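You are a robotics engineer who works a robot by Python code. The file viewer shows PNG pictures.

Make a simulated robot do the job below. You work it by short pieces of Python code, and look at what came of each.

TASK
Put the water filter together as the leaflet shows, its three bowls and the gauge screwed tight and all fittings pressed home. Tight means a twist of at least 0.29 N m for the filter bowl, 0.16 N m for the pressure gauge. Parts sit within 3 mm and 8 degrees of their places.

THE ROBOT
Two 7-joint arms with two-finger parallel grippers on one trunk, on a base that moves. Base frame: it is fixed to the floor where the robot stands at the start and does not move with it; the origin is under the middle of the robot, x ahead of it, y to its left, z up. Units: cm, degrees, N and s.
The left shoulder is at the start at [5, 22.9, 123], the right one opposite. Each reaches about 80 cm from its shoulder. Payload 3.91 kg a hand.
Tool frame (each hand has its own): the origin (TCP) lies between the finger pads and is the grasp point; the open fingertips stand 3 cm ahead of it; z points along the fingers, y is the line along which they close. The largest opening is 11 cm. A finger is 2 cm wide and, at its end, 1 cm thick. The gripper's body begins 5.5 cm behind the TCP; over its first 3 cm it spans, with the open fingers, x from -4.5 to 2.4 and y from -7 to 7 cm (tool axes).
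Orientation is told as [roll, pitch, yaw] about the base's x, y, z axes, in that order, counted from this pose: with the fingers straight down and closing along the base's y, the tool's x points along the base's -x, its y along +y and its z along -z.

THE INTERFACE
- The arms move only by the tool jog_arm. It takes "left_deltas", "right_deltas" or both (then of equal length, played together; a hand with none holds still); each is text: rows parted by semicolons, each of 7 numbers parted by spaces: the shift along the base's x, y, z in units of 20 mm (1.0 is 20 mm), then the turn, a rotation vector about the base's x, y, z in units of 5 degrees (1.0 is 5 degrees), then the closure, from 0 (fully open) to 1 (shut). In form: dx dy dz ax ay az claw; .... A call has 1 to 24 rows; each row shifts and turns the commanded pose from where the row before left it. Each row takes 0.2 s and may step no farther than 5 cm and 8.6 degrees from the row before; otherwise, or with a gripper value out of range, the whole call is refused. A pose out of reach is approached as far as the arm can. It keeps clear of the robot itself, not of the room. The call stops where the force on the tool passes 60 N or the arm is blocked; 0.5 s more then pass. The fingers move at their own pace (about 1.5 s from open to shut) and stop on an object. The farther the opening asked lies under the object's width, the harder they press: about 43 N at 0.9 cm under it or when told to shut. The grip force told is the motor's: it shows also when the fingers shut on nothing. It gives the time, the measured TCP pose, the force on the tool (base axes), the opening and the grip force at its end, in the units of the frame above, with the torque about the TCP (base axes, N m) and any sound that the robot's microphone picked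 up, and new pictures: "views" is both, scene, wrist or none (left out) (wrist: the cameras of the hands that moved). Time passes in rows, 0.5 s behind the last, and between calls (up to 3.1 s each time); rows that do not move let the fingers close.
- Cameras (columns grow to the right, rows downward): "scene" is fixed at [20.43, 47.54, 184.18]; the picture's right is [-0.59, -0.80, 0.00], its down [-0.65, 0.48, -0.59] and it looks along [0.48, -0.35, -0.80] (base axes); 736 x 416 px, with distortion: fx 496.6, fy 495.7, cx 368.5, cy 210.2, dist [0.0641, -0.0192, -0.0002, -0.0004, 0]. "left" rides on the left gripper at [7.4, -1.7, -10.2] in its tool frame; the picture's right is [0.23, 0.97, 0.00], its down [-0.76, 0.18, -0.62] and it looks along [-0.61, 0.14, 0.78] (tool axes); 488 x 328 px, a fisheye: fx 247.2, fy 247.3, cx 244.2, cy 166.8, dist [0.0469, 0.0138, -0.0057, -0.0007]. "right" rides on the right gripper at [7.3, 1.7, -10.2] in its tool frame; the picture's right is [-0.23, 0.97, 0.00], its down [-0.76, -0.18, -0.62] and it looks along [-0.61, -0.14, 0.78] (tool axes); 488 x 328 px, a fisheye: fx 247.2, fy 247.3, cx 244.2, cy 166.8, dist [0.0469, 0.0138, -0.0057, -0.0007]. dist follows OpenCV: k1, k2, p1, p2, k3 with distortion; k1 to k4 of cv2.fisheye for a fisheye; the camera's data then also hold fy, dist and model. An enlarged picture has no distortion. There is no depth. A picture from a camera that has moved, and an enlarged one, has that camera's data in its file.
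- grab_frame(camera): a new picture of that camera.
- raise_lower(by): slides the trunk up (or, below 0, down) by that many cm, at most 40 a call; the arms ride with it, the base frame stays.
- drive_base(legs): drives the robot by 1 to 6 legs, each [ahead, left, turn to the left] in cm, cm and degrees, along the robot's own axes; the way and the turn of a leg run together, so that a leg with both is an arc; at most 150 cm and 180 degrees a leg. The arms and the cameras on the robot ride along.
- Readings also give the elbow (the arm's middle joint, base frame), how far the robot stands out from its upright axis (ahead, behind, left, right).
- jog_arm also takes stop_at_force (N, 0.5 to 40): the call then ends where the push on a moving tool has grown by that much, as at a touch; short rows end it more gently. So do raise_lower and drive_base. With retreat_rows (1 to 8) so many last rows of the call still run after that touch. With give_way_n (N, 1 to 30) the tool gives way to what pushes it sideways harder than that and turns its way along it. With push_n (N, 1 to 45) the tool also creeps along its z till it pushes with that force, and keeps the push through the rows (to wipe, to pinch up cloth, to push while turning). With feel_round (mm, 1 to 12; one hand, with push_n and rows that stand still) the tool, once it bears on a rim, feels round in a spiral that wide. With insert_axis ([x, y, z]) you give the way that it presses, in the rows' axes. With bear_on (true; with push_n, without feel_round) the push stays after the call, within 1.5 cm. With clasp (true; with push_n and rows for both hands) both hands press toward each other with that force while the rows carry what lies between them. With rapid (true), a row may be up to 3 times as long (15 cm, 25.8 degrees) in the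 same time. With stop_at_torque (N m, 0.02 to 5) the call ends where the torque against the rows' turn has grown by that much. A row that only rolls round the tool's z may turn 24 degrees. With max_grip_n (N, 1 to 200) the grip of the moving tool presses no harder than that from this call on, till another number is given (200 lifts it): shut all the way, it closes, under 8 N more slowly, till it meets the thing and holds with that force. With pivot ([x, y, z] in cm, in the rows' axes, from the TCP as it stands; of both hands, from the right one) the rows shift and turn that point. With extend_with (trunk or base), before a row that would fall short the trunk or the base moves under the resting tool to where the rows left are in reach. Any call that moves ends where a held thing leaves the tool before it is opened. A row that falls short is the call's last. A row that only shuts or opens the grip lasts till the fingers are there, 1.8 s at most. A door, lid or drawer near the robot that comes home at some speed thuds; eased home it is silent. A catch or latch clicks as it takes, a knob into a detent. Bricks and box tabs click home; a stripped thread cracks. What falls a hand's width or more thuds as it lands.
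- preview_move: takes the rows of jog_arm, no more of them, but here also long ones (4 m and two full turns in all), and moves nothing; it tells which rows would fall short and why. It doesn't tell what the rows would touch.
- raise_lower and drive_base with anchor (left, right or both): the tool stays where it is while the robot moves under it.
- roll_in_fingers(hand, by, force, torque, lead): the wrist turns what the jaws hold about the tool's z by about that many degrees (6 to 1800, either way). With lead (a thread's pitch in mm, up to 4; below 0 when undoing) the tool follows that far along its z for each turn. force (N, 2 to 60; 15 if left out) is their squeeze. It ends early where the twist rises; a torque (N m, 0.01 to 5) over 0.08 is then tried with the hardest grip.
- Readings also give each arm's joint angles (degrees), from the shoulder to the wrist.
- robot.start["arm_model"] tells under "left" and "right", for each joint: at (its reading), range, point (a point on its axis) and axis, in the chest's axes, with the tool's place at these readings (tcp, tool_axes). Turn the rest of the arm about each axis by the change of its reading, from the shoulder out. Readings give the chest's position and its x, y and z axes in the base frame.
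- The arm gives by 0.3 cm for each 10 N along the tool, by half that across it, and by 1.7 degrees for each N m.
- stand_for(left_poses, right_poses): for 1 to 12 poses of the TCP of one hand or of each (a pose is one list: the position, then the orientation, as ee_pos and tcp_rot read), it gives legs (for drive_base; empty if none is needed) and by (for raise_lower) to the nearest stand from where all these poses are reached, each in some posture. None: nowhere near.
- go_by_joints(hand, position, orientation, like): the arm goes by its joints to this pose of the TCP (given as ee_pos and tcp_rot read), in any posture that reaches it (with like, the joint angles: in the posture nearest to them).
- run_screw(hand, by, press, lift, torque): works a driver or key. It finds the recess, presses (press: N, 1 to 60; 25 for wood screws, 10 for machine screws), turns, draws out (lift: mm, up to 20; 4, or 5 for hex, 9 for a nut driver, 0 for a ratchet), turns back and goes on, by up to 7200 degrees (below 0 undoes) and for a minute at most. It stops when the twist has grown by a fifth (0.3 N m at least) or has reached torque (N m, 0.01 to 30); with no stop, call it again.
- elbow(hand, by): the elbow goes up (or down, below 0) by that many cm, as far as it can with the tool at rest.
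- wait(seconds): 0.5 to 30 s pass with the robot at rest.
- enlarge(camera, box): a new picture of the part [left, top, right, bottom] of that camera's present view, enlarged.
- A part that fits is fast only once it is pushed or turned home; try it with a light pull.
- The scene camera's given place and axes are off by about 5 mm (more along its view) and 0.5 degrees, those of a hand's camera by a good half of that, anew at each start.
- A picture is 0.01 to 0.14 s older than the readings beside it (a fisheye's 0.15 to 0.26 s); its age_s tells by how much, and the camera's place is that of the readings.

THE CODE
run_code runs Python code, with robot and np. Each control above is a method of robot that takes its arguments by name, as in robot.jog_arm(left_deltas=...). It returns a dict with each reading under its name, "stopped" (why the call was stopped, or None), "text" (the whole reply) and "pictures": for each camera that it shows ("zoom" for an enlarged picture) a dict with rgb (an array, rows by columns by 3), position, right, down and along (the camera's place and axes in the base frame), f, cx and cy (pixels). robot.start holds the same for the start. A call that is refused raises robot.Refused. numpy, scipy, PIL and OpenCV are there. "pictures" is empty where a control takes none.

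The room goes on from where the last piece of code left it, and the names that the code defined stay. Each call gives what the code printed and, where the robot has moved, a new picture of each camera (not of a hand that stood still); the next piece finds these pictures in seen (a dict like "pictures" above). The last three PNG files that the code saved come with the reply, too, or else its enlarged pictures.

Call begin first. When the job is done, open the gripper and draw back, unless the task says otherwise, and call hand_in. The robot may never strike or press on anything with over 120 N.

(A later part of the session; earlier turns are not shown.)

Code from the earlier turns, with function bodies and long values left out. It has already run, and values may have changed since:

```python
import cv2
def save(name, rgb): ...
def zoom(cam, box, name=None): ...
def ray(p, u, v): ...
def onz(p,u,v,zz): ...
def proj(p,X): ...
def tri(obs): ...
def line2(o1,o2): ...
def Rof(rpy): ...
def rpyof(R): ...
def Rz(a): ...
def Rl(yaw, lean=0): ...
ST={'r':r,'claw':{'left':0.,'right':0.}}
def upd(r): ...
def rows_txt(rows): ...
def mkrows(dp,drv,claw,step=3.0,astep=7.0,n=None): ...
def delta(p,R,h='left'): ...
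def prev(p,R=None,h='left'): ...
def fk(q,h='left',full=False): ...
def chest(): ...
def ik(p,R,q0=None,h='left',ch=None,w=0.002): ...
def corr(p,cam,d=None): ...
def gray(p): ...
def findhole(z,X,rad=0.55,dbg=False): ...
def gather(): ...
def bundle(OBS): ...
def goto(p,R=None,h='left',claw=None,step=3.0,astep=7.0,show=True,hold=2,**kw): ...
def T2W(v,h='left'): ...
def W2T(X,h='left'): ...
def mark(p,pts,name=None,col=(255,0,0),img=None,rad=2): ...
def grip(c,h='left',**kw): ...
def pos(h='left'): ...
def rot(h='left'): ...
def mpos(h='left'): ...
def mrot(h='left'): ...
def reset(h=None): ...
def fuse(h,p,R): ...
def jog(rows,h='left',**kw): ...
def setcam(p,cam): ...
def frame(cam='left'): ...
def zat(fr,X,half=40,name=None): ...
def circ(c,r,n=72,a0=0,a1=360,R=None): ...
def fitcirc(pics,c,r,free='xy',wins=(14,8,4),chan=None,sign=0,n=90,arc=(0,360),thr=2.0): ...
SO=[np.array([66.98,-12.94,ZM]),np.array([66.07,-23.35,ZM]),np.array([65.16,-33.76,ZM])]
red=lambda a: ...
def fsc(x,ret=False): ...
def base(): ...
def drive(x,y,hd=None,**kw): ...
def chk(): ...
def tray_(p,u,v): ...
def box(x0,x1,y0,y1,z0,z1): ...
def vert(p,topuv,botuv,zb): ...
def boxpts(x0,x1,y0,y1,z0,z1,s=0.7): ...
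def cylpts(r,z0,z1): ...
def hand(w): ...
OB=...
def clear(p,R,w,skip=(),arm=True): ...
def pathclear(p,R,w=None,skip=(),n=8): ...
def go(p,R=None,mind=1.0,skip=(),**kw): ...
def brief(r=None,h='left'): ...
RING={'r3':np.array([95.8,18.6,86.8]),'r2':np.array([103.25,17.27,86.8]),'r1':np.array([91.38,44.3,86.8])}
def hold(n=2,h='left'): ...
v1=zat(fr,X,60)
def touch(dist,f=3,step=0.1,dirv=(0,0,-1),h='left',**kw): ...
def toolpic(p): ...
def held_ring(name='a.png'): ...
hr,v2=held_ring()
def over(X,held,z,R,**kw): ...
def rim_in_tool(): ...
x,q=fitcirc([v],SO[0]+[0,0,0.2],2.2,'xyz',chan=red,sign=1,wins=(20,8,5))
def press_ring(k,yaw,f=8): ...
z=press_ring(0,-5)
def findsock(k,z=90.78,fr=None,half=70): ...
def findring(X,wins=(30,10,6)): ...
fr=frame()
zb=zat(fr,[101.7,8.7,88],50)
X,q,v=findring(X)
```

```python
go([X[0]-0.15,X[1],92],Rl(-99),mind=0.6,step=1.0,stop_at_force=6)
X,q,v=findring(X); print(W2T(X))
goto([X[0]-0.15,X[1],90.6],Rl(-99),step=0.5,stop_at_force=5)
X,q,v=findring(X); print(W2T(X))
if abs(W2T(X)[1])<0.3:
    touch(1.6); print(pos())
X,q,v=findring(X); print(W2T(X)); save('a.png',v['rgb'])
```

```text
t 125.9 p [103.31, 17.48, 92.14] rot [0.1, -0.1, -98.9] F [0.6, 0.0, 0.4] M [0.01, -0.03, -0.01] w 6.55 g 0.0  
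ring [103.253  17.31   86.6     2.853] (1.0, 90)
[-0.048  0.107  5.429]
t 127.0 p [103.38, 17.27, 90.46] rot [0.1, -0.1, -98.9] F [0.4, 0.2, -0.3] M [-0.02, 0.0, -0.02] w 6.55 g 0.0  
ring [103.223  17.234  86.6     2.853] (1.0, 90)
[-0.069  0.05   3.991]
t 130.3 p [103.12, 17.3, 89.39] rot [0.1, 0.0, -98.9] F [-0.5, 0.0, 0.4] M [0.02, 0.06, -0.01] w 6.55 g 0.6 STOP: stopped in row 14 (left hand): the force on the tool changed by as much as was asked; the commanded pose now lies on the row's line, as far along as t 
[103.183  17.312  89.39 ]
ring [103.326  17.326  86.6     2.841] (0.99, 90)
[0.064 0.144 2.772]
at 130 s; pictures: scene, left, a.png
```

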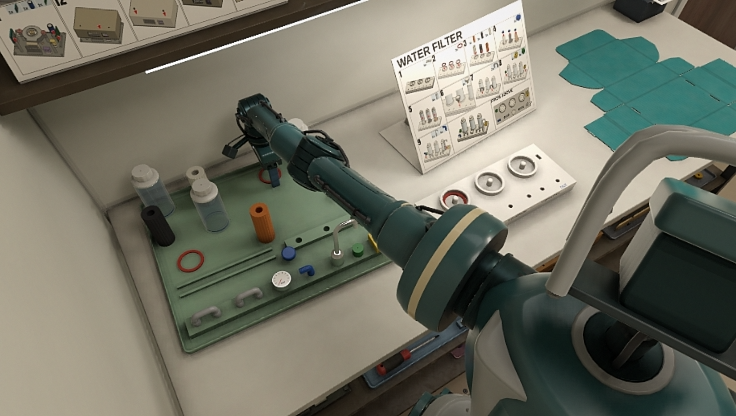

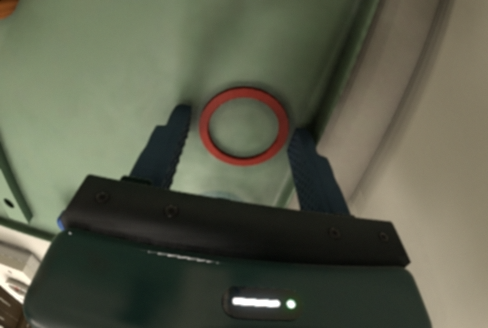

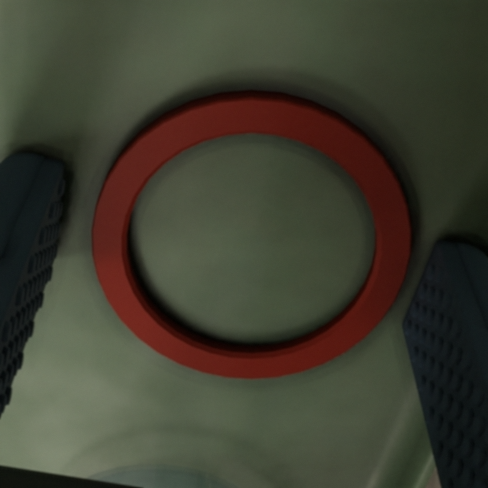

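```python
goto(pos()+[0,0,0.04],None,hold=0,show=False)
grip(1.0,max_grip_n=12); hold(1)
goto(pos()+[-0.3,0.3,2],None,step=0.7)
hr,_=held_ring()
go([101,19,98],Rl(-95),mind=0.6,step=2)
go([94,17,105],Rl(-85),mind=0.6)
go([72,-6,104],Rl(-30))
def ring_over(k,yaw=-5):
    go(SO[k]+[0,0,8.5],Rl(yaw),hold=3)
    xs,v=findsock(k); hr,v2=held_ring()
    over(xs,hr,94.3,Rl(yaw),step=1.5)
    touch(0.9)
    xt=rim_in_tool(); e=xt-hr; e[2]=0; print('err',e)
    if np.linalg.norm(e)>0.06:
        goto(pos()+rot()@e+[0,0,0.04],None,hold=1); xt=rim_in_tool(); print('err',xt-hr)
    v=zat(frame(),T2W([0,0,3]),70); save('a.png',v['rgb'])
ring_over(1)
```

```text
t 132.0 p [103.13, 17.32, 89.4] rot [0.1, -0.1, -98.9] F [0.0, 1.0, -1.1] M [0.02, 0.0, 0.02] w 5.66 g 11.3  
t 133.5 p [102.92, 17.62, 91.45] rot [0.1, -0.1, -98.9] F [0.2, 0.2, 0.3] M [0.0, 0.03, -0.01] w 5.66 g 11.5  
in hand [0.061 0.026 2.85  2.896] (0.62, 90) [0.108 0.024 2.85  2.183] (0.66, 90)
t 135.0 p [100.95, 19.25, 98.03] rot [0.1, 0.2, -95.2] F [-0.3, 0.0, -0.2] M [0.0, -0.02, -0.01] w 5.66 g 11.4  
Traceback (most recent call last):
  File "code43", line 7, in <module>
    go([94,17,105],Rl(-85),mind=0.6)
    ~~^^^^^^^^^^^^^^^^^^^^^^^^^^^^^^
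  File "code30", line 38, in go
    if c[0][1]<mind or 'every row' not in t: raise RuntimeError('%s %s %s'%(p,c,t))
                                             ^^^^^^^^^^^^^^^^^^^^^^^^^^^^^^^^^^^^^^
RuntimeError: [94, 17, 105] [('fore-shelf', -0.1), ('wrist-shelf', 4.0), ('fing-bowl3', 5.4)] every row is in reach
at 135 s; pictures: scene, left, 397_zoom.png
```

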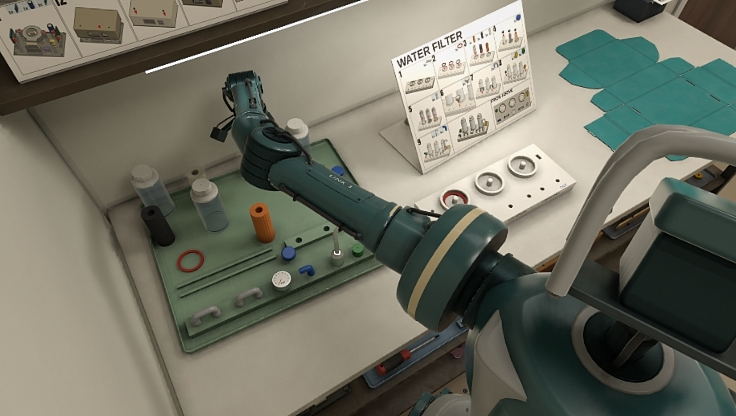

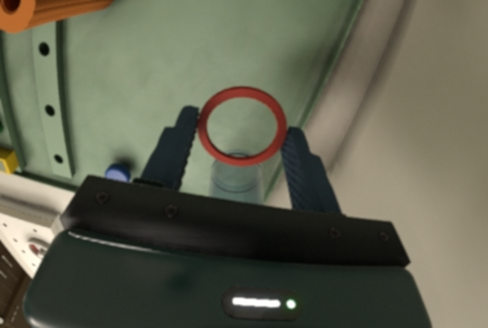

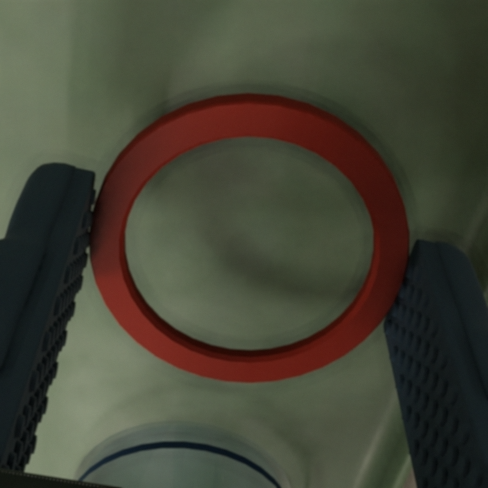

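```python
def ring_over(k,yaw=-5):
    go(SO[k]+[0,0,8.5],Rl(yaw),hold=3)
    xs,v=findsock(k); hr,v2=held_ring()
    over(xs,hr,94.3,Rl(yaw),step=1.5)
    touch(0.9)
    xt=rim_in_tool(); e=xt-hr; e[2]=0; print('err',e)
    if np.linalg.norm(e)>0.06:
        goto(pos()+rot()@e+[0,0,0.04],None,hold=1); xt=rim_in_tool(); print('err',xt-hr)
    v=zat(frame(),T2W([0,0,3]),70); save('a.png',v['rgb'])
go([88,13,100],Rl(-75))
go([70,-8,102],Rl(-25))
ring_over(1)
```

```text
t 136.8 p [88.03, 12.91, 100.11] rot [0.0, 0.3, -74.9] F [-0.5, 0.1, -1.2] M [0.02, -0.01, -0.02] w 5.66 g 11.8  
t 139.4 p [69.94, -8.2, 102.03] rot [0.2, 0.0, -25.1] F [-0.1, 0.9, 1.0] M [0.04, 0.0, -0.02] w 5.66 g 11.7  
t 141.2 p [65.97, -23.46, 98.05] rot [0.1, -0.1, -4.9] F [0.9, 0.2, 0.1] M [0.01, -0.01, -0.02] w 5.66 g 11.5  
socket 1 [-0.013 -0.04 ] (0.64, 75)
in hand [0.064 0.028 2.85  2.889] (0.68, 90) [0.113 0.023 2.85  2.195] (0.71, 90)
t 142.3 p [66.02, -23.37, 94.21] rot [0.1, -0.1, -4.9] F [-0.3, -0.4, -0.5] M [-0.03, 0.04, 0.0] w 5.66 g 11.2  
t 144.6 p [66.25, -23.21, 93.9] rot [0.1, -0.1, -4.9] F [-0.7, 0.2, 0.0] M [-0.01, 0.0, -0.01] w 5.66 g 11.4 STOP: stopped in row 9 (left hand): the force on the tool changed by as much as was asked; the commanded pose now lies on the row's line, as far along as th 
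rim in tool [-0.012  0.058  3.     3.57 ] (0.53, 17)
err [-0.101  0.033  0.   ]
t 145.1 p [66.31, -23.3, 93.74] rot [0.1, -0.1, -4.9] F [-1.1, 0.2, 0.2] M [-0.01, 0.03, -0.03] w 5.66 g 11.4  
rim in tool [-0.014  0.074  3.     3.57 ] (0.5, 16)
err [-0.102  0.048  0.15 ]
at 145 s; pictures: scene, left, a.png
```

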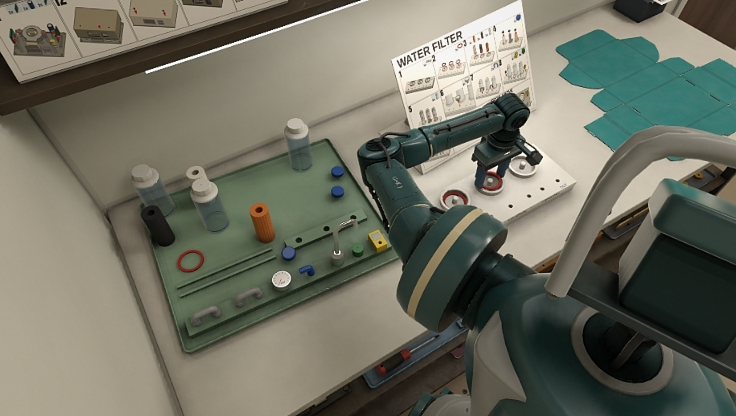

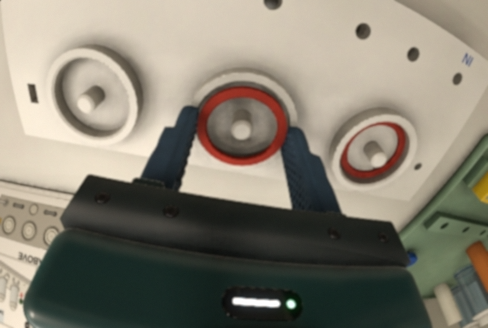

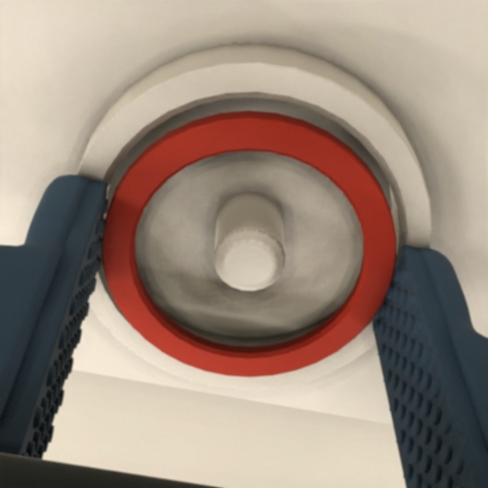

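```python
def rim_in_tool(x0=None):
    fr=frame(); v=zat(fr,T2W([0,0,3]),70); tv=toolpic(v); best=None
    for dx in np.arange(-0.5,0.55,0.1):
        x,q=fitcirc([tv],[dx,0,3.0],3.57,'xy',wins=(5,4,3),sign=-1,thr=1.0)
        xi,qi=fitcirc([tv],x[:3],3.08,'xy',wins=(4,3),sign=1,thr=1.0)
        sc_=q[0]*q[1]+qi[0]*qi[1]*(np.linalg.norm(xi[:2]-x[:2])<0.08)
        if best is None or sc_>best[0]: best=(sc_,x,q,xi,qi)
    print('rim in tool',*best[1:]); x=best[1]
    im=mark(tv,circ(x[:3],3.57,36),rad=1); mark(tv,circ(x[:3],3.08,36),'a.png',img=im,col=(0,0,255),rad=1); return x[:3]
xt=rim_in_tool()
```

```text
rim in tool [0.17  0.006 3.    3.57 ] (0.54, 56) [0.173 0.017 3.    3.08 ] (0.78, 82)
at 145 s; pictures: a.png
```

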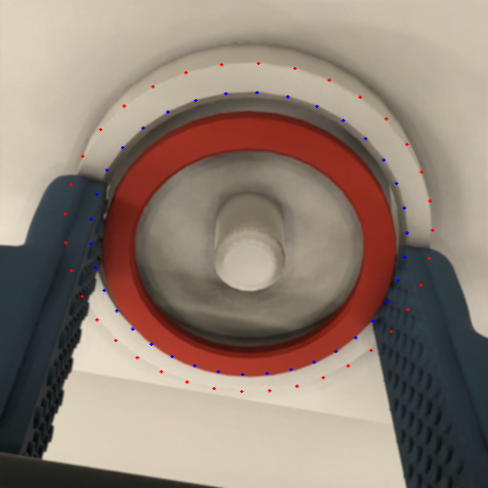

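```python
hr,_=held_ring(); e=xt-hr; e[2]=0
goto(pos()+rot()@e,None,hold=1); xt=rim_in_tool()
r=grip(0.36); r=hold(2)
goto(pos()+[0,0,3],None)
fr=frame(); v=zat(fr,SO[1],60)
x,q=fitcirc([v],SO[1]+[0,0,0.3],2.2,'xyz',chan=red,sign=1,wins=(20,8,5)); print(x,q)
z=v
if abs(x[2]-89.9)<0.4 and q[0]>0.8: z=press_ring(1,-5)
save('a.png',np.hstack([v['rgb'],z['rgb']]))
```

```text
in hand [0.064 0.027 2.85  2.891] (0.66, 90) [0.049 0.038 2.85  2.236] (0.74, 85)
t 145.6 p [66.32, -23.3, 93.74] rot [0.1, -0.1, -4.9] F [-1.1, 0.2, 0.1] M [-0.05, 0.01, 0.01] w 5.66 g 11.4  
rim in tool [ 0.305 -0.033  3.     3.57 ] (0.55, 53) [ 0.315 -0.018  3.     3.08 ] (0.88, 58)
t 146.4 p [66.31, -23.29, 93.74] rot [0.1, -0.1, -4.9] F [-1.0, 0.0, -0.9] M [0.0, 0.0, 0.01] w 7.03 g 0.1  
t 147.8 p [66.21, -23.29, 96.76] rot [0.1, -0.1, -4.9] F [-0.3, 0.1, -0.2] M [-0.01, 0.01, 0.01] w 7.03 g 0.0  
[ 66.041 -23.293  90.151   2.2  ] (1.0, 90)
socket 1 [-0.029  0.092] (0.98, 86)
t 149.2 p [66.13, -23.45, 94.61] rot [0.1, -0.1, -4.9] F [0.5, 0.6, -1.1] M [0.01, 0.02, 0.03] w 4.99 g 0.1  
socket 1 [-0.02   0.087] (0.56, 66)
t 150.3 p [65.98, -23.29, 94.22] rot [0.1, 0.0, -5.0] F [-0.6, 0.2, 0.8] M [0.0, -0.02, 0.02] w 3.49 g 0.0  
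t 154.6 p [65.84, -23.17, 92.96] rot [0.0, 0.0, -5.0] F [-2.3, 1.5, 2.5] M [0.02, 0.04, -0.01] w 3.3 g 0.0 STOP: stopped in row 19 (left hand): the force on the tool changed by as much as was asked; the commanded pose now lies on the row's line, as far along as t 
t 155.7 p [65.91, -23.12, 96.32] rot [0.0, -0.1, -5.0] F [0.9, 0.2, -0.1] M [0.01, 0.04, -0.02] w 3.28 g 0.0
at 156 s; pictures: scene, left, a.png
```

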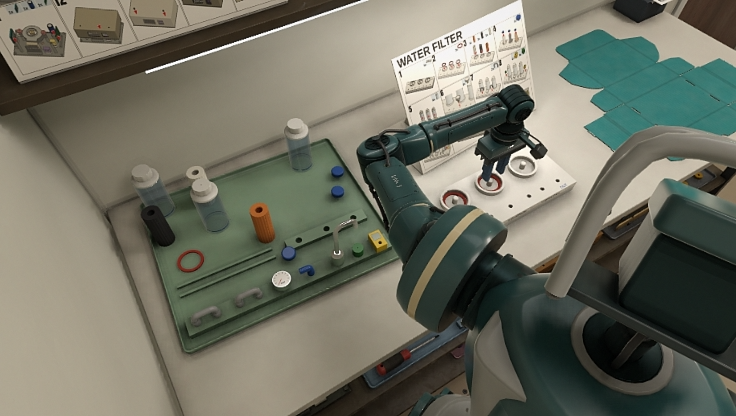

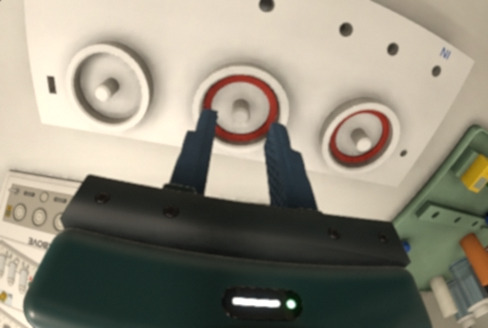

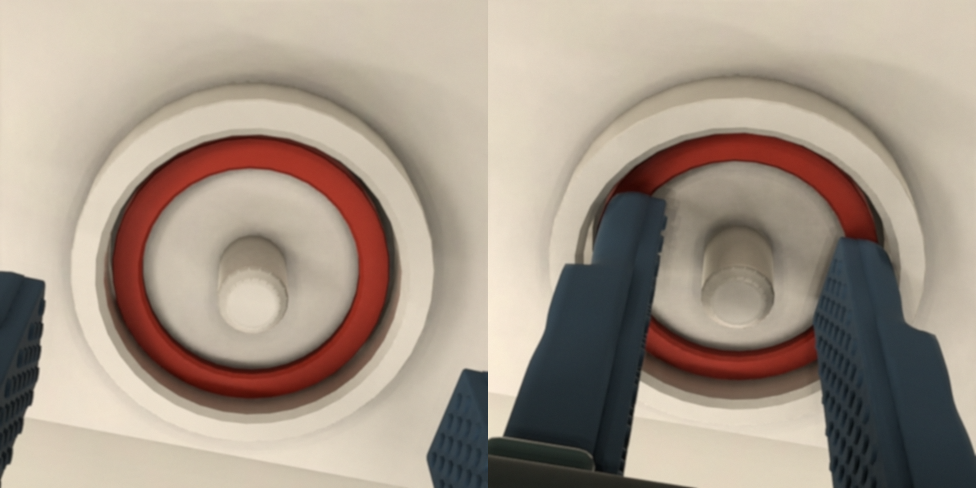

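```python
go([72,-4,105],Rl(-5),claw=0.36)
go([82,18,107],Rl(-5))
for yaw in(-30,-10,10,30): print(yaw,clear(RING['r1']+[0,0,2.7],Rl(yaw),7.1), ik(RING['r1']+[0,0,2.7],Rl(yaw))[0].round())
go([86,40,105],Rl(-5)); print(ST['r']['left_joint angles'],ST['r']['left_elbow'])
X,q,v=findring(RING['r1'])
fr=frame(); save('a.png',np.hstack([v['rgb'],zat(fr,[100.3,46.3,92],60)['rgb']]))
```

```text
t 157.9 p [71.87, -3.9, 104.81] rot [0.0, 0.0, -5.0] F [-0.2, 0.1, 0.8] M [-0.03, 0.04, -0.02] w 7.06 g 0.0  
t 160.2 p [82.16, 17.92, 107.2] rot [-0.1, -0.1, -5.2] F [0.1, -0.3, -0.2] M [0.02, 0.04, 0.01] w 7.06 g 0.0  
-30 [('motor-black', 1.8), ('body-black', 2.3), ('motor-bowl2', 2.9)] [  97.  130. -120.   51.  102.  -68.  -34.]
-10 [('motor-black', 1.9), ('body-bowl2', 2.9), ('motor-bowl2', 3.1)] [  97.  130. -120.   51.  103.  -68.  -14.]
10 [('body-bowl2', 2.3), ('motor-black', 2.6), ('fing-bowl2', 3.2)] [  96.  130. -121.   51.  104.  -67.    6.]
30 [('motor-black', 2.2), ('body-bowl2', 2.8), ('fing-bowl2', 3.1)] [  96.  129. -121.   51.  105.  -67.   26.]
t 162.4 p [86.11, 39.9, 104.85] rot [-0.1, -0.1, -5.2] F [0.5, -0.4, 0.0] M [0.0, -0.03, -0.04] w 7.06 g 0.1  
[69.0, 145.1, -95.8, 83.4, 109.8, -74.7, 5.7] [57.17, 43.34, 131.31]
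ring [91.164 44.465 86.6    2.876] (1.0, 90)
at 162 s; pictures: scene, left, a.png
```

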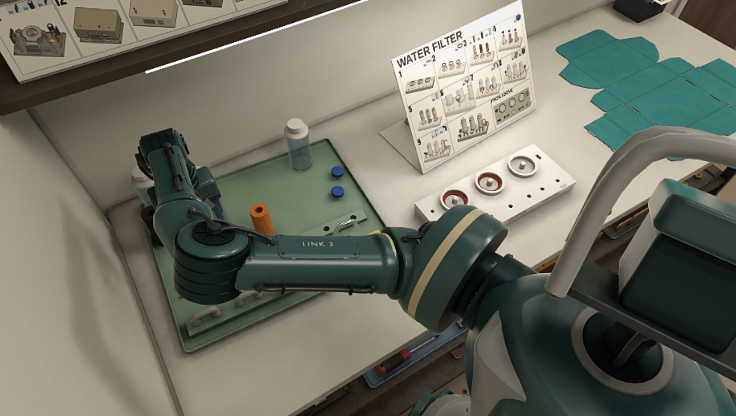

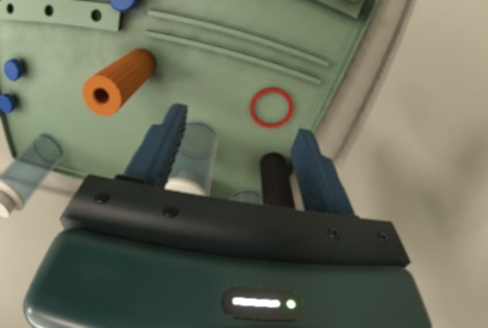

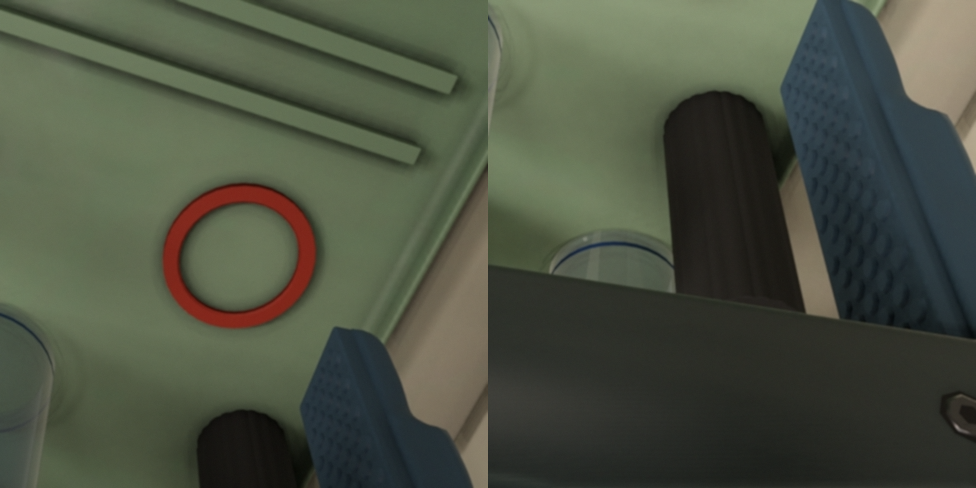

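```python
go([X[0],X[1],97],Rl(0),step=2); print(ST['r']['left_joint angles'],ST['r']['left_elbow'])
go([X[0],X[1],92],Rl(0),step=1.5,hold=4)
X,q,v=findring(X); print(W2T(X))
goto([X[0],X[1],90.4],Rl(0),step=0.6,hold=3)
X,q,v=findring(X); print(W2T(X))
assert np.linalg.norm(W2T(X)[:2])<0.3
touch(1.5)
X,q,v=findring(X); print(W2T(X))
assert np.linalg.norm(W2T(X)[:2])<0.3
goto(pos()+[0,0,0.04],None,hold=0,show=False)
grip(1.0,max_grip_n=12); hold(1)
goto(pos()+[-0.3,0,3],None,step=0.8)
hr,v=held_ring(); save('a.png',v['rgb'])
```

```text
t 164.1 p [91.1, 44.43, 97.03] rot [-0.1, 0.1, 0.1] F [0.5, -0.4, 0.2] M [0.01, -0.02, -0.01] w 7.06 g 0.0  
[81.7, 132.5, -109.4, 58.2, 109.2, -71.9, -2.4] [62.48, 41.61, 124.58]
t 165.7 p [91.15, 44.63, 91.83] rot [-0.1, 0.1, 0.1] F [-0.2, 0.7, -0.2] M [0.0, 0.0, -0.05] w 7.06 g 0.1  
ring [91.392 44.44  86.6    2.891] (0.88, 90)
[-0.226 -0.054  5.317]
t 167.0 p [91.33, 44.51, 90.45] rot [-0.1, 0.1, 0.1] F [-0.1, -0.2, -0.4] M [0.0, -0.03, 0.01] w 7.06 g 0.0  
ring [91.306 44.454 86.6    2.853] (0.84, 89)
[0.08  0.007 3.805]
t 170.1 p [91.31, 44.54, 89.53] rot [0.0, 0.1, 0.1] F [0.7, 0.2, 0.5] M [0.03, -0.02, -0.01] w 7.06 g 0.0 STOP: stopped in row 13 (left hand): the force on the tool changed by as much as was asked; the commanded pose now lies on the row's line, as far along as t 
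ring [91.335 44.445 86.6    2.875] (0.92, 83)
[ 0.045 -0.007  2.913]
t 172.2 p [91.31, 44.54, 89.54] rot [0.0, 0.1, 0.1] F [0.7, 0.4, -0.3] M [0.0, 0.02, 0.03] w 5.51 g 10.2  
t 173.8 p [91.1, 44.37, 92.3] rot [0.0, 0.1, 0.1] F [0.5, 0.6, 0.8] M [0.04, 0.02, -0.02] w 5.51 g 10.4  
in hand [0.118 0.027 2.85  2.896] (0.51, 84) [0.182 0.014 2.85  2.188] (0.79, 90)
at 174 s; pictures: scene, left, a.png
```

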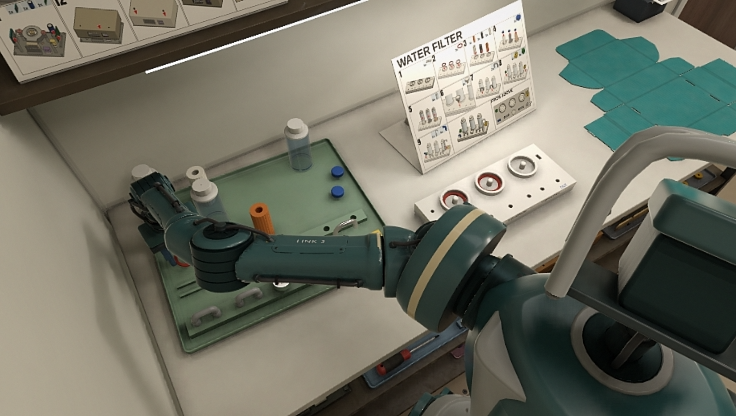

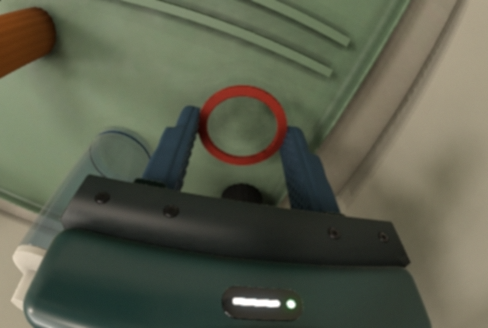

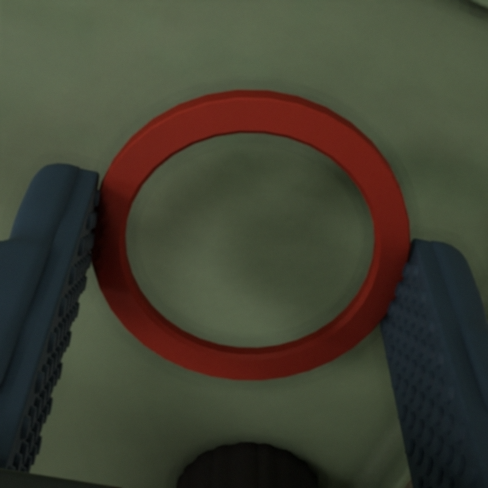

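```python
go([87,41,104],Rl(0),step=2)
go([82,18,106],Rl(-5))
go([69,-10,103],Rl(-5))
def ring_over(k,yaw=-5):
    go(SO[k]+[0,0,8.5],Rl(yaw),hold=4)
    xs,v=findsock(k); hr,v2=held_ring()
    over(xs,hr,94.3,Rl(yaw),step=1.5)
    touch(0.9); hold(2)
    xt=rim_in_tool(); e=xt-hr; e[2]=0; print('err',e)
    if np.linalg.norm(e)>0.08:
        goto(pos()+rot()@e+[0,0,0.04],None,hold=5); xt=rim_in_tool(); print('err',xt-hr)
ring_over(2)
```

```text
t 175.8 p [86.89, 40.99, 103.87] rot [0.0, 0.0, 0.0] F [0.0, -0.6, 0.2] M [0.03, 0.02, -0.02] w 5.51 g 10.4  
t 177.8 p [81.96, 17.93, 105.89] rot [0.3, -0.1, -4.8] F [0.7, 0.2, -0.6] M [0.02, -0.02, 0.03] w 5.51 g 9.5  
t 180.6 p [68.99, -9.9, 103.06] rot [-0.2, -0.2, -5.1] F [-0.6, -0.1, 0.4] M [-0.03, 0.02, 0.02] w 5.51 g 10.6  
t 183.2 p [65.0, -33.43, 97.9] rot [0.1, 0.0, -5.2] F [-0.2, -1.2, -0.2] M [-0.04, 0.0, -0.02] w 5.51 g 9.9  
socket 2 [ 0.06  -0.173] (0.64, 73)
in hand [0.121 0.035 2.85  2.891] (0.55, 87) [0.169 0.022 2.85  2.199] (0.76, 90)
t 184.3 p [65.27, -33.84, 94.09] rot [0.1, 0.1, -5.2] F [-0.3, 0.3, 0.4] M [0.01, -0.01, 0.0] w 5.51 g 10.4  
t 186.6 p [65.49, -34.08, 93.87] rot [0.1, 0.0, -5.2] F [0.6, 0.4, 1.2] M [0.0, -0.05, -0.02] w 5.51 g 9.9 STOP: stopped in row 9 (left hand): the force on the tool changed by as much as was asked; the commanded pose now lies on the row's line, as far along as th 
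rim in tool [0.405 0.174 3.    3.57 ] (0.78, 46) [0.419 0.202 3.    3.08 ] (0.88, 52)
err [0.26  0.145 0.   ]
t 188.4 p [65.31, -33.82, 93.87] rot [0.1, 0.0, -5.2] F [0.7, -0.5, 0.3] M [0.0, 0.01, 0.02] w 5.51 g 10.1  
rim in tool [0.173 0.034 3.    3.57 ] (0.63, 51) [0.183 0.053 3.    3.08 ] (0.92, 77)
err [0.029 0.005 0.15 ]
at 188 s; pictures: scene, left, a.png
```

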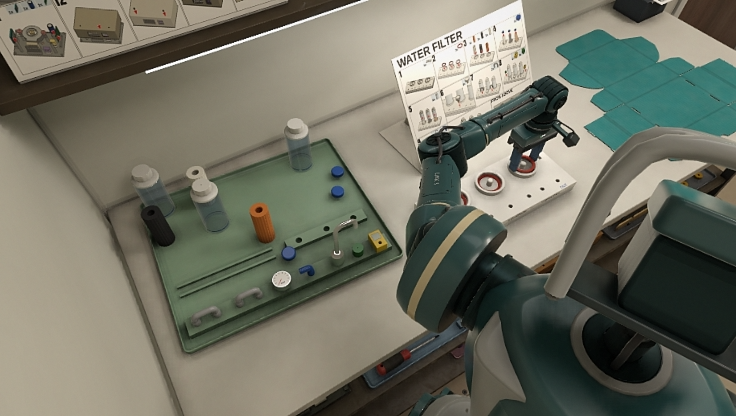

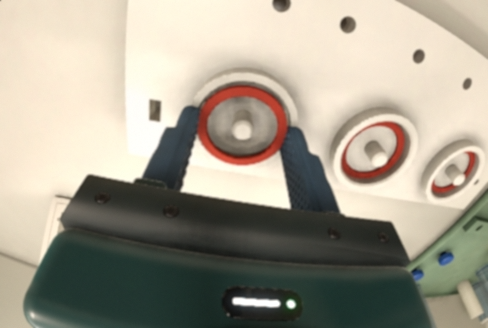

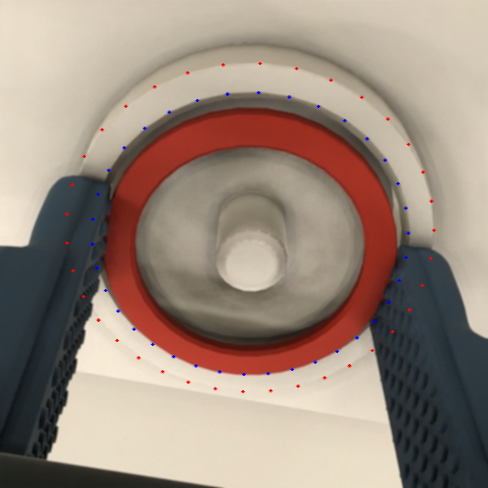

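```python
r=grip(0.36); r=hold(2)
goto(pos()+[0,0,3],None,hold=4)
fr=frame(); v=zat(fr,SO[2],60)
x,q=fitcirc([v],SO[2]+[0,0,0.3],2.2,'xyz',chan=red,sign=1,wins=(20,8,5)); print(x,q)
z=v
if abs(x[2]-89.95)<0.4 and q[0]>0.8: z=press_ring(2,-5)
save('a.png',np.hstack([v['rgb'],z['rgb']]))
```

```text
t 189.2 p [65.31, -33.82, 93.87] rot [0.1, 0.0, -5.2] F [-0.5, -0.4, 0.2] M [0.03, 0.02, 0.0] w 7.01 g 0.0  
t 190.8 p [65.2, -33.66, 96.71] rot [0.1, 0.0, -5.2] F [0.0, 0.6, -0.1] M [-0.04, 0.01, -0.01] w 7.01 g 0.1  
[ 64.952 -33.835  90.149   2.2  ] (1.0, 90)
socket 2 [-0.097 -0.027] (0.97, 88)
t 192.3 p [65.0, -33.76, 94.66] rot [0.2, 0.0, -4.8] F [-0.3, -0.4, -0.5] M [-0.01, 0.01, 0.05] w 4.95 g 0.0  
socket 2 [ 0.102 -0.114] (0.88, 64)
t 193.4 p [65.24, -33.77, 94.24] rot [0.2, 0.0, -4.8] F [0.1, 0.2, 0.2] M [-0.02, 0.03, 0.01] w 3.46 g 0.0  
t 197.9 p [65.22, -33.89, 93.01] rot [0.1, 0.1, -4.9] F [-1.2, 1.8, 2.1] M [0.02, 0.01, -0.02] w 3.2 g 0.2 STOP: stopped in row 20 (left hand): the force on the tool changed by as much as was asked; the commanded pose now lies on the row's line, as far along as t 
t 198.9 p [65.17, -33.81, 96.36] rot [0.0, 0.2, -4.9] F [0.1, 0.9, 0.1] M [0.02, -0.02, -0.01] w 3.21 g 0.0
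at 199 s; pictures: scene, left, a.png
```

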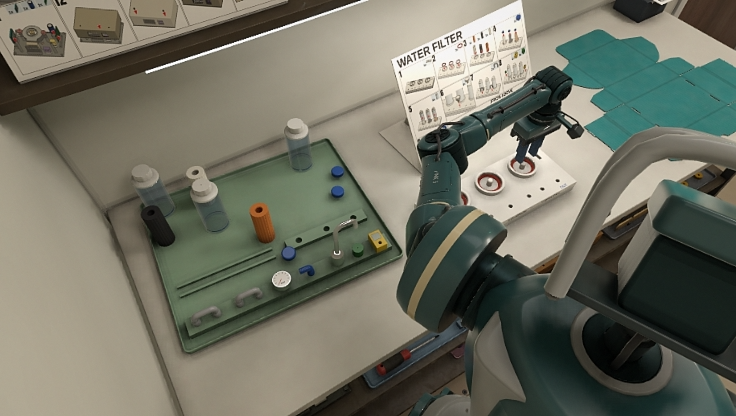

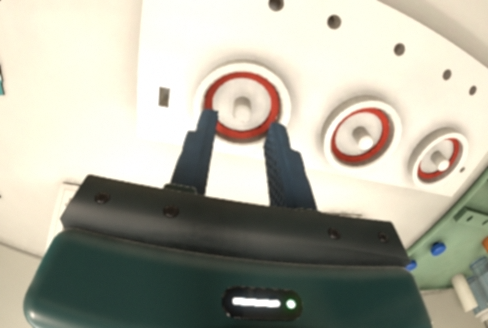

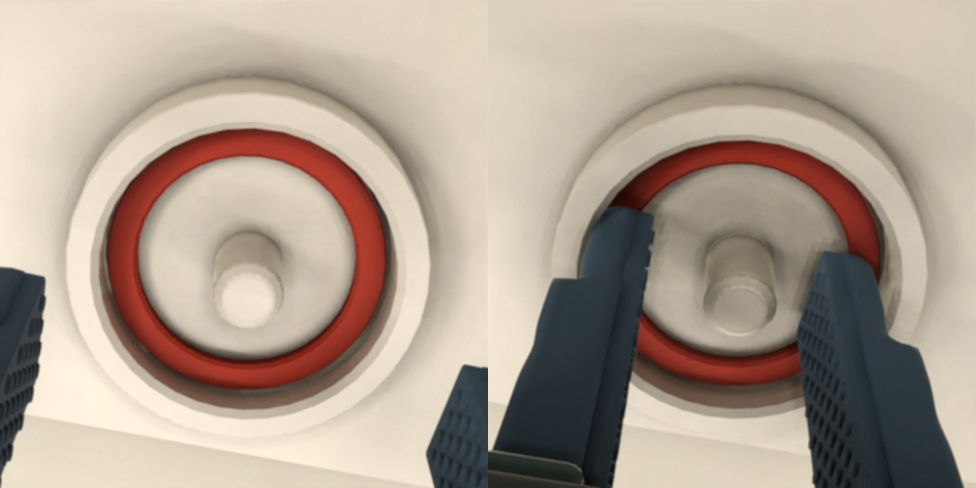

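```python
go([70,-8,105],Rl(-5),claw=0.36)
go([82,18,108],Rl(-5))
go([85,27,104],Rl(-5),hold=5)
fr=frame(); v1=zat(fr,[87.2,27.45,96.8],45)
go([87.2,27.45,101.5],Rl(-5),hold=5)
fr=frame(); v2=zat(fr,[87.2,27.45,96.8],55)
for v in(v1,v2):
    print(fitcirc([v],[87.2,27.45,96.7],0.8,'xyr',sign=1,wins=(25,10,5)),fitcirc([v],[87.2,27.45,96.7],2.05,'xyr',sign=-1,wins=(25,10,5)))
save('a.png',np.hstack([mark(v,np.vstack([circ([87.2,27.45,96.7],r_,24) for r_ in(0.8,2.05)]),col=(0,255,255),rad=1) for v in(v1,v2)]))
```

```text
t 201.5 p [69.85, -8.01, 104.91] rot [0.0, 0.2, -4.9] F [0.2, 0.0, -0.8] M [-0.01, -0.02, -0.01] w 7.03 g 0.0  
Traceback (most recent call last):
  File "code51", line 3, in <module>
    go([82,18,108],Rl(-5))
    ~~^^^^^^^^^^^^^^^^^^^^
  File "code30", line 38, in go
    if c[0][1]<mind or 'every row' not in t: raise RuntimeError('%s %s %s'%(p,c,t))
                                             ^^^^^^^^^^^^^^^^^^^^^^^^^^^^^^^^^^^^^^
RuntimeError: [82, 18, 108] [('fore-shelf', 0.1), ('wrist-shelf', 1.0), ('fing-orange', 9.2)] every row is in reach
at 201 s; pictures: scene, left
```

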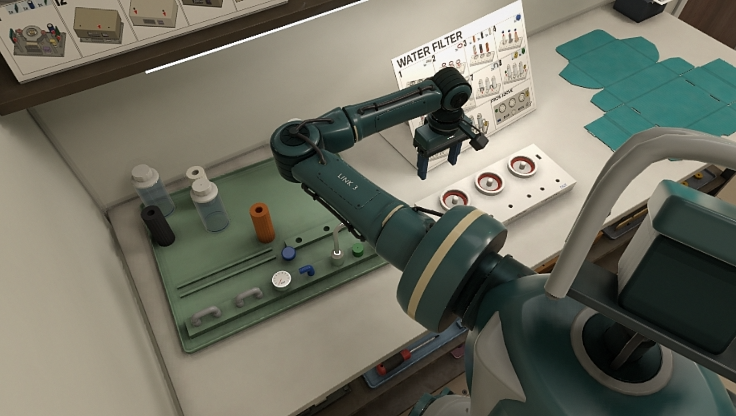

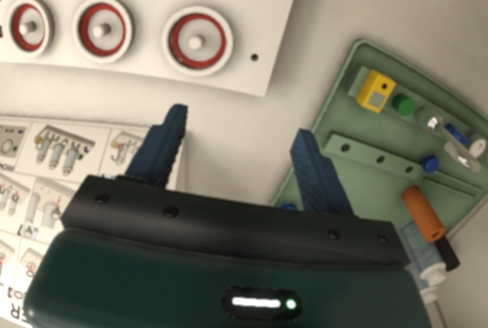

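```python
go([82,18,105],Rl(-5))
go([85,27,104],Rl(-5),hold=5)
fr=frame(); v1=zat(fr,[87.2,27.45,96.8],45)
go([87.2,27.45,101.5],Rl(-5),hold=5)
fr=frame(); v2=zat(fr,[87.2,27.45,96.8],55)
for v in(v1,v2):
    print(fitcirc([v],[87.2,27.45,96.7],0.8,'xyr',sign=1,wins=(25,10,5)),fitcirc([v],[87.2,27.45,96.7],2.05,'xyr',sign=-1,wins=(25,10,5)))
save('a.png',np.hstack([mark(v,np.vstack([circ([87.2,27.45,96.7],r_,24) for r_ in(0.8,2.05)]),col=(0,255,255),rad=1) for v in(v1,v2)]))
```

```text
t 204.0 p [82.1, 18.15, 104.71] rot [-0.1, 0.2, -4.9] F [-0.7, 0.1, 0.4] M [0.02, -0.01, 0.03] w 7.03 g 0.0  
t 205.9 p [85.23, 26.95, 103.91] rot [0.0, 0.2, -4.9] F [-0.5, 0.2, -0.6] M [-0.02, 0.01, 0.01] w 7.03 g 0.0  
t 207.4 p [87.36, 27.3, 101.54] rot [0.0, 0.2, -4.9] F [-0.1, 0.7, -0.3] M [-0.02, 0.0, -0.01] w 7.03 g 0.0  
(array([86.937, 27.547, 96.7  ,  0.775]), (0.51, 87)) (array([87.018, 27.566, 96.7  ,  1.98 ]), (0.64, 33))
(array([86.988, 27.552, 96.7  ,  0.778]), (0.57, 90)) (array([87.054, 27.568, 96.7  ,  1.954]), (0.6, 30))
at 207 s; pictures: scene, left, a.png
```

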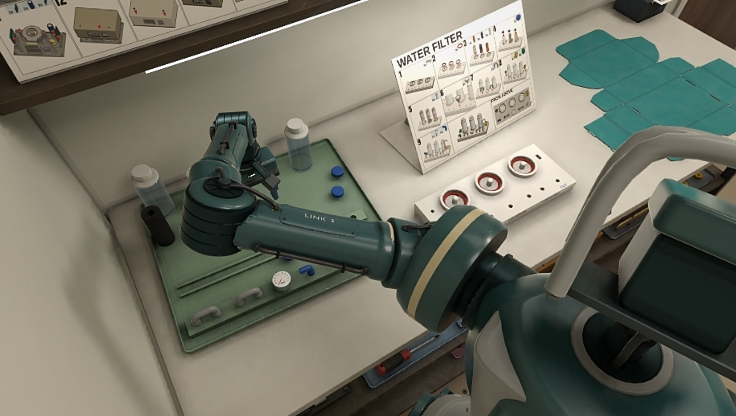

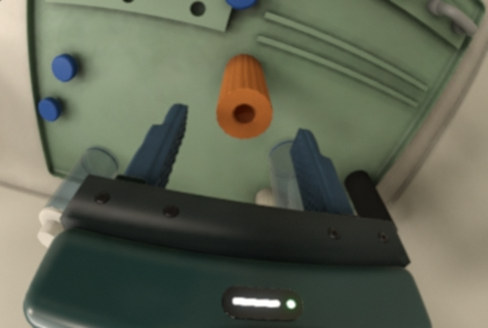

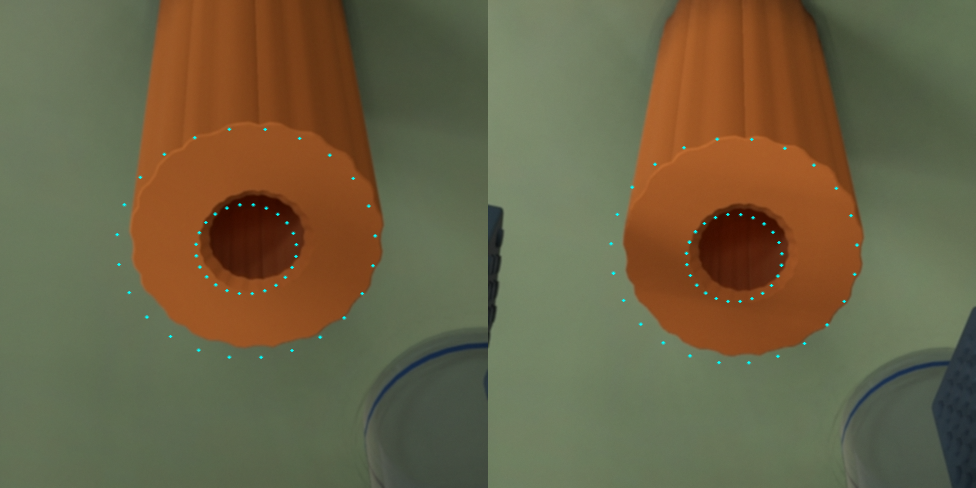

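```python
def camang(p,X): d=p['position'][:2]-np.array(X[:2]); return np.degrees(np.arctan2(d[1],d[0]))
def findcart(X,chan=None,sign=-1,zt=96.45,zb=86.45,name='a.png'):
    fr=frame(); vt=zat(fr,[X[0],X[1],zt],55); vb=zat(fr,[X[0],X[1],zb],40); a=camang(fr,X)
    xt,qt=fitcirc([vt],[X[0],X[1],zt],1.97,'xy',chan=chan,sign=sign,wins=(25,10,5),arc=(a+85,a+275))
    xb,qb=fitcirc([vb],[X[0],X[1],zb],1.97,'xy',chan=chan,sign=sign,wins=(20,10,5),arc=(a-65,a+65))
    print('top',xt,qt,'bottom',xb,qb)
    save(name,np.hstack([mark(vt,circ(xt[:3],1.97,24),col=(0,255,255),rad=1),mark(vb,circ(xb[:3],1.97,24),col=(0,255,255),rad=1)]))
    return xt[:3],xb[:3]
xt,xb=findcart([87.15,27.57],red)
X=(xt+xb)/2
go([X[0],X[1],95.5],Rl(-5),skip=('orange',),step=1.2,hold=5,stop_at_force=5)
xt,xb=findcart(X,red); print(W2T(xt),W2T(xb))
```

```text
top [87.259 27.618 96.45   1.97 ] (0.61, 90) bottom [86.998 27.558 86.45   1.97 ] (0.74, 90)
t 211.0 p [87.3, 27.74, 95.45] rot [-0.3, -0.3, -4.8] F [-0.1, -0.3, -0.4] M [-0.02, 0.0, 0.04] w 7.03 g 0.0  
top [87.532 27.509 96.45   1.97 ] (0.45, 78) bottom [87.059 27.482 86.45   1.97 ] (0.61, 90)
[-0.391 -0.087 -0.957] [ 0.086 -0.146  9.042]
at 211 s; pictures: scene, left, a.png
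```

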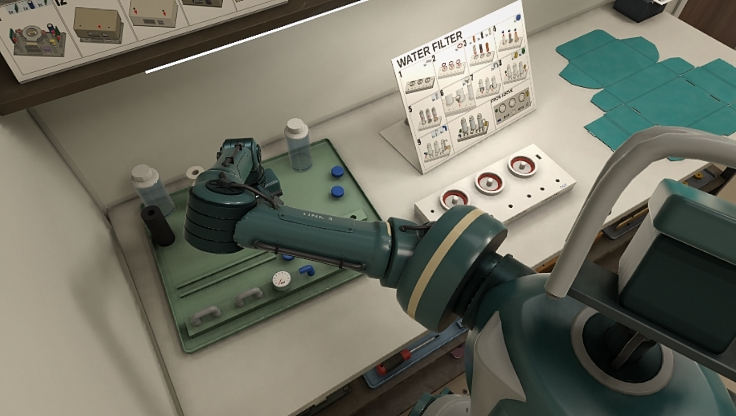

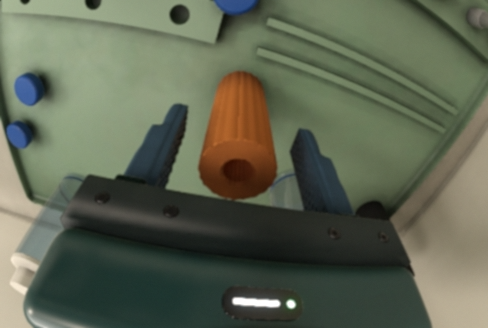

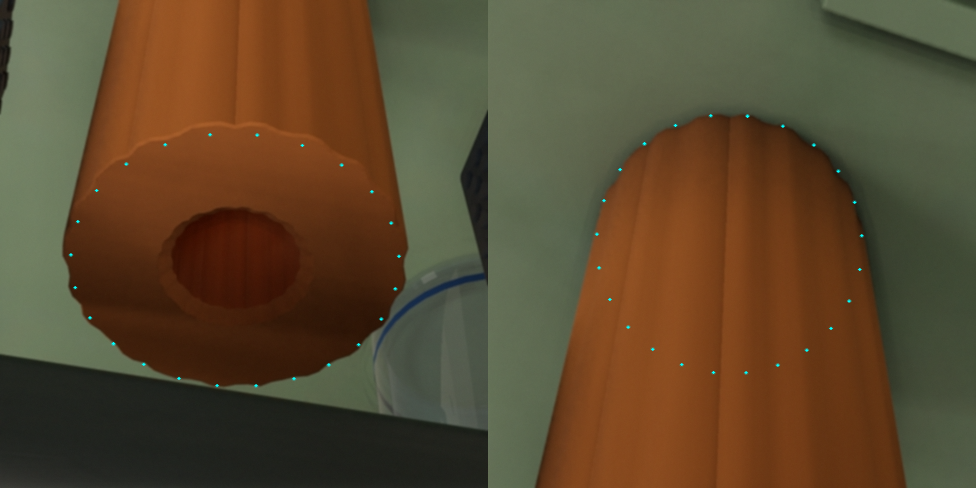

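```python
goto([xb[0],xb[1],95.6],Rl(-5),hold=5)
xt,xb=findcart(xb,red,zt=96.87); print(W2T(xt),W2T(xb))
grip(1.0,max_grip_n=25); hold(2); brief()
goto(pos()+[0,0,3],None,step=0.8,hold=4)
def held_cart(chan,sign,g=(0,0,9.15),R=None,name='a.png'):
    # bottom and top circles in the tool frame; R: cartridge axes in the tool frame
    R=np.eye(3) if R is None else R
    fr=frame(); g=np.array(g,float); top=g-R[:,2]*10.42
    tb=toolpic(zat(fr,T2W(g),40)); tt=toolpic(zat(fr,T2W(top),55))
    def rp(p):
        q=dict(p)
        for k in('position','right','down','along'): q[k]=R.T@p[k]
        return q
    tb,tt=rp(tb),rp(tt); g2=R.T@g; t2=R.T@top; a=camang(tb,g2)
    xb,qb=fitcirc([tb],g2,1.97,'xy',chan=chan,sign=sign,wins=(20,10,5),arc=(a-65,a+65))
    xt,qt=fitcirc([tt],t2,1.97,'xy',chan=chan,sign=sign,wins=(20,10,5),arc=(a+85,a+275))
    print('held bottom',R@xb[:3],qb,'top',R@xt[:3],qt,'tilt',np.degrees((xb-xt)[:2]/10.42))
    save(name,np.hstack([mark(tt,circ(xt[:3],1.97,24),col=(0,255,255),rad=1),mark(tb,circ(xb[:3],1.97,24),col=(0,255,255),rad=1)]))
    return R@xb[:3],R@xt[:3]
hb,ht=held_cart(red,-1)
```

```text
t 212.3 p [86.98, 27.42, 95.44] rot [-0.3, -0.3, -4.8] F [-0.8, -0.4, 0.2] M [0.01, -0.02, -0.03] w 7.03 g 0.0  
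top [87.006 27.531 96.87   1.97 ] (0.53, 90) bottom [87.004 27.546 86.45   1.97 ] (0.61, 90)
[ 0.058  0.049 -1.308] [0.071 0.073 9.112]
t 214.1 p [86.98, 27.42, 95.44] rot [-0.2, -0.3, -4.8] F [-0.9, 0.0, 0.6] M [-0.02, 0.01, 0.01] w 3.94 g 25.5  
t 214.6 p [86.98, 27.42, 95.44] rot [-0.2, -0.3, -4.8] F [0.1, -0.1, 0.2] M [-0.01, 0.02, -0.01] w 3.94 g 26.1  
t 216.3 p [87.08, 27.34, 98.48] rot [-0.2, -0.3, -4.8] F [-0.4, -0.5, -2.1] M [0.02, -0.03, -0.03] w 3.94 g 25.3  
held bottom [0.066 0.04  9.15 ] (0.61, 90) top [ 0.027  0.021 -1.27 ] (0.45, 89) tilt [0.218 0.106]
at 216 s; pictures: scene, left, a.png
```

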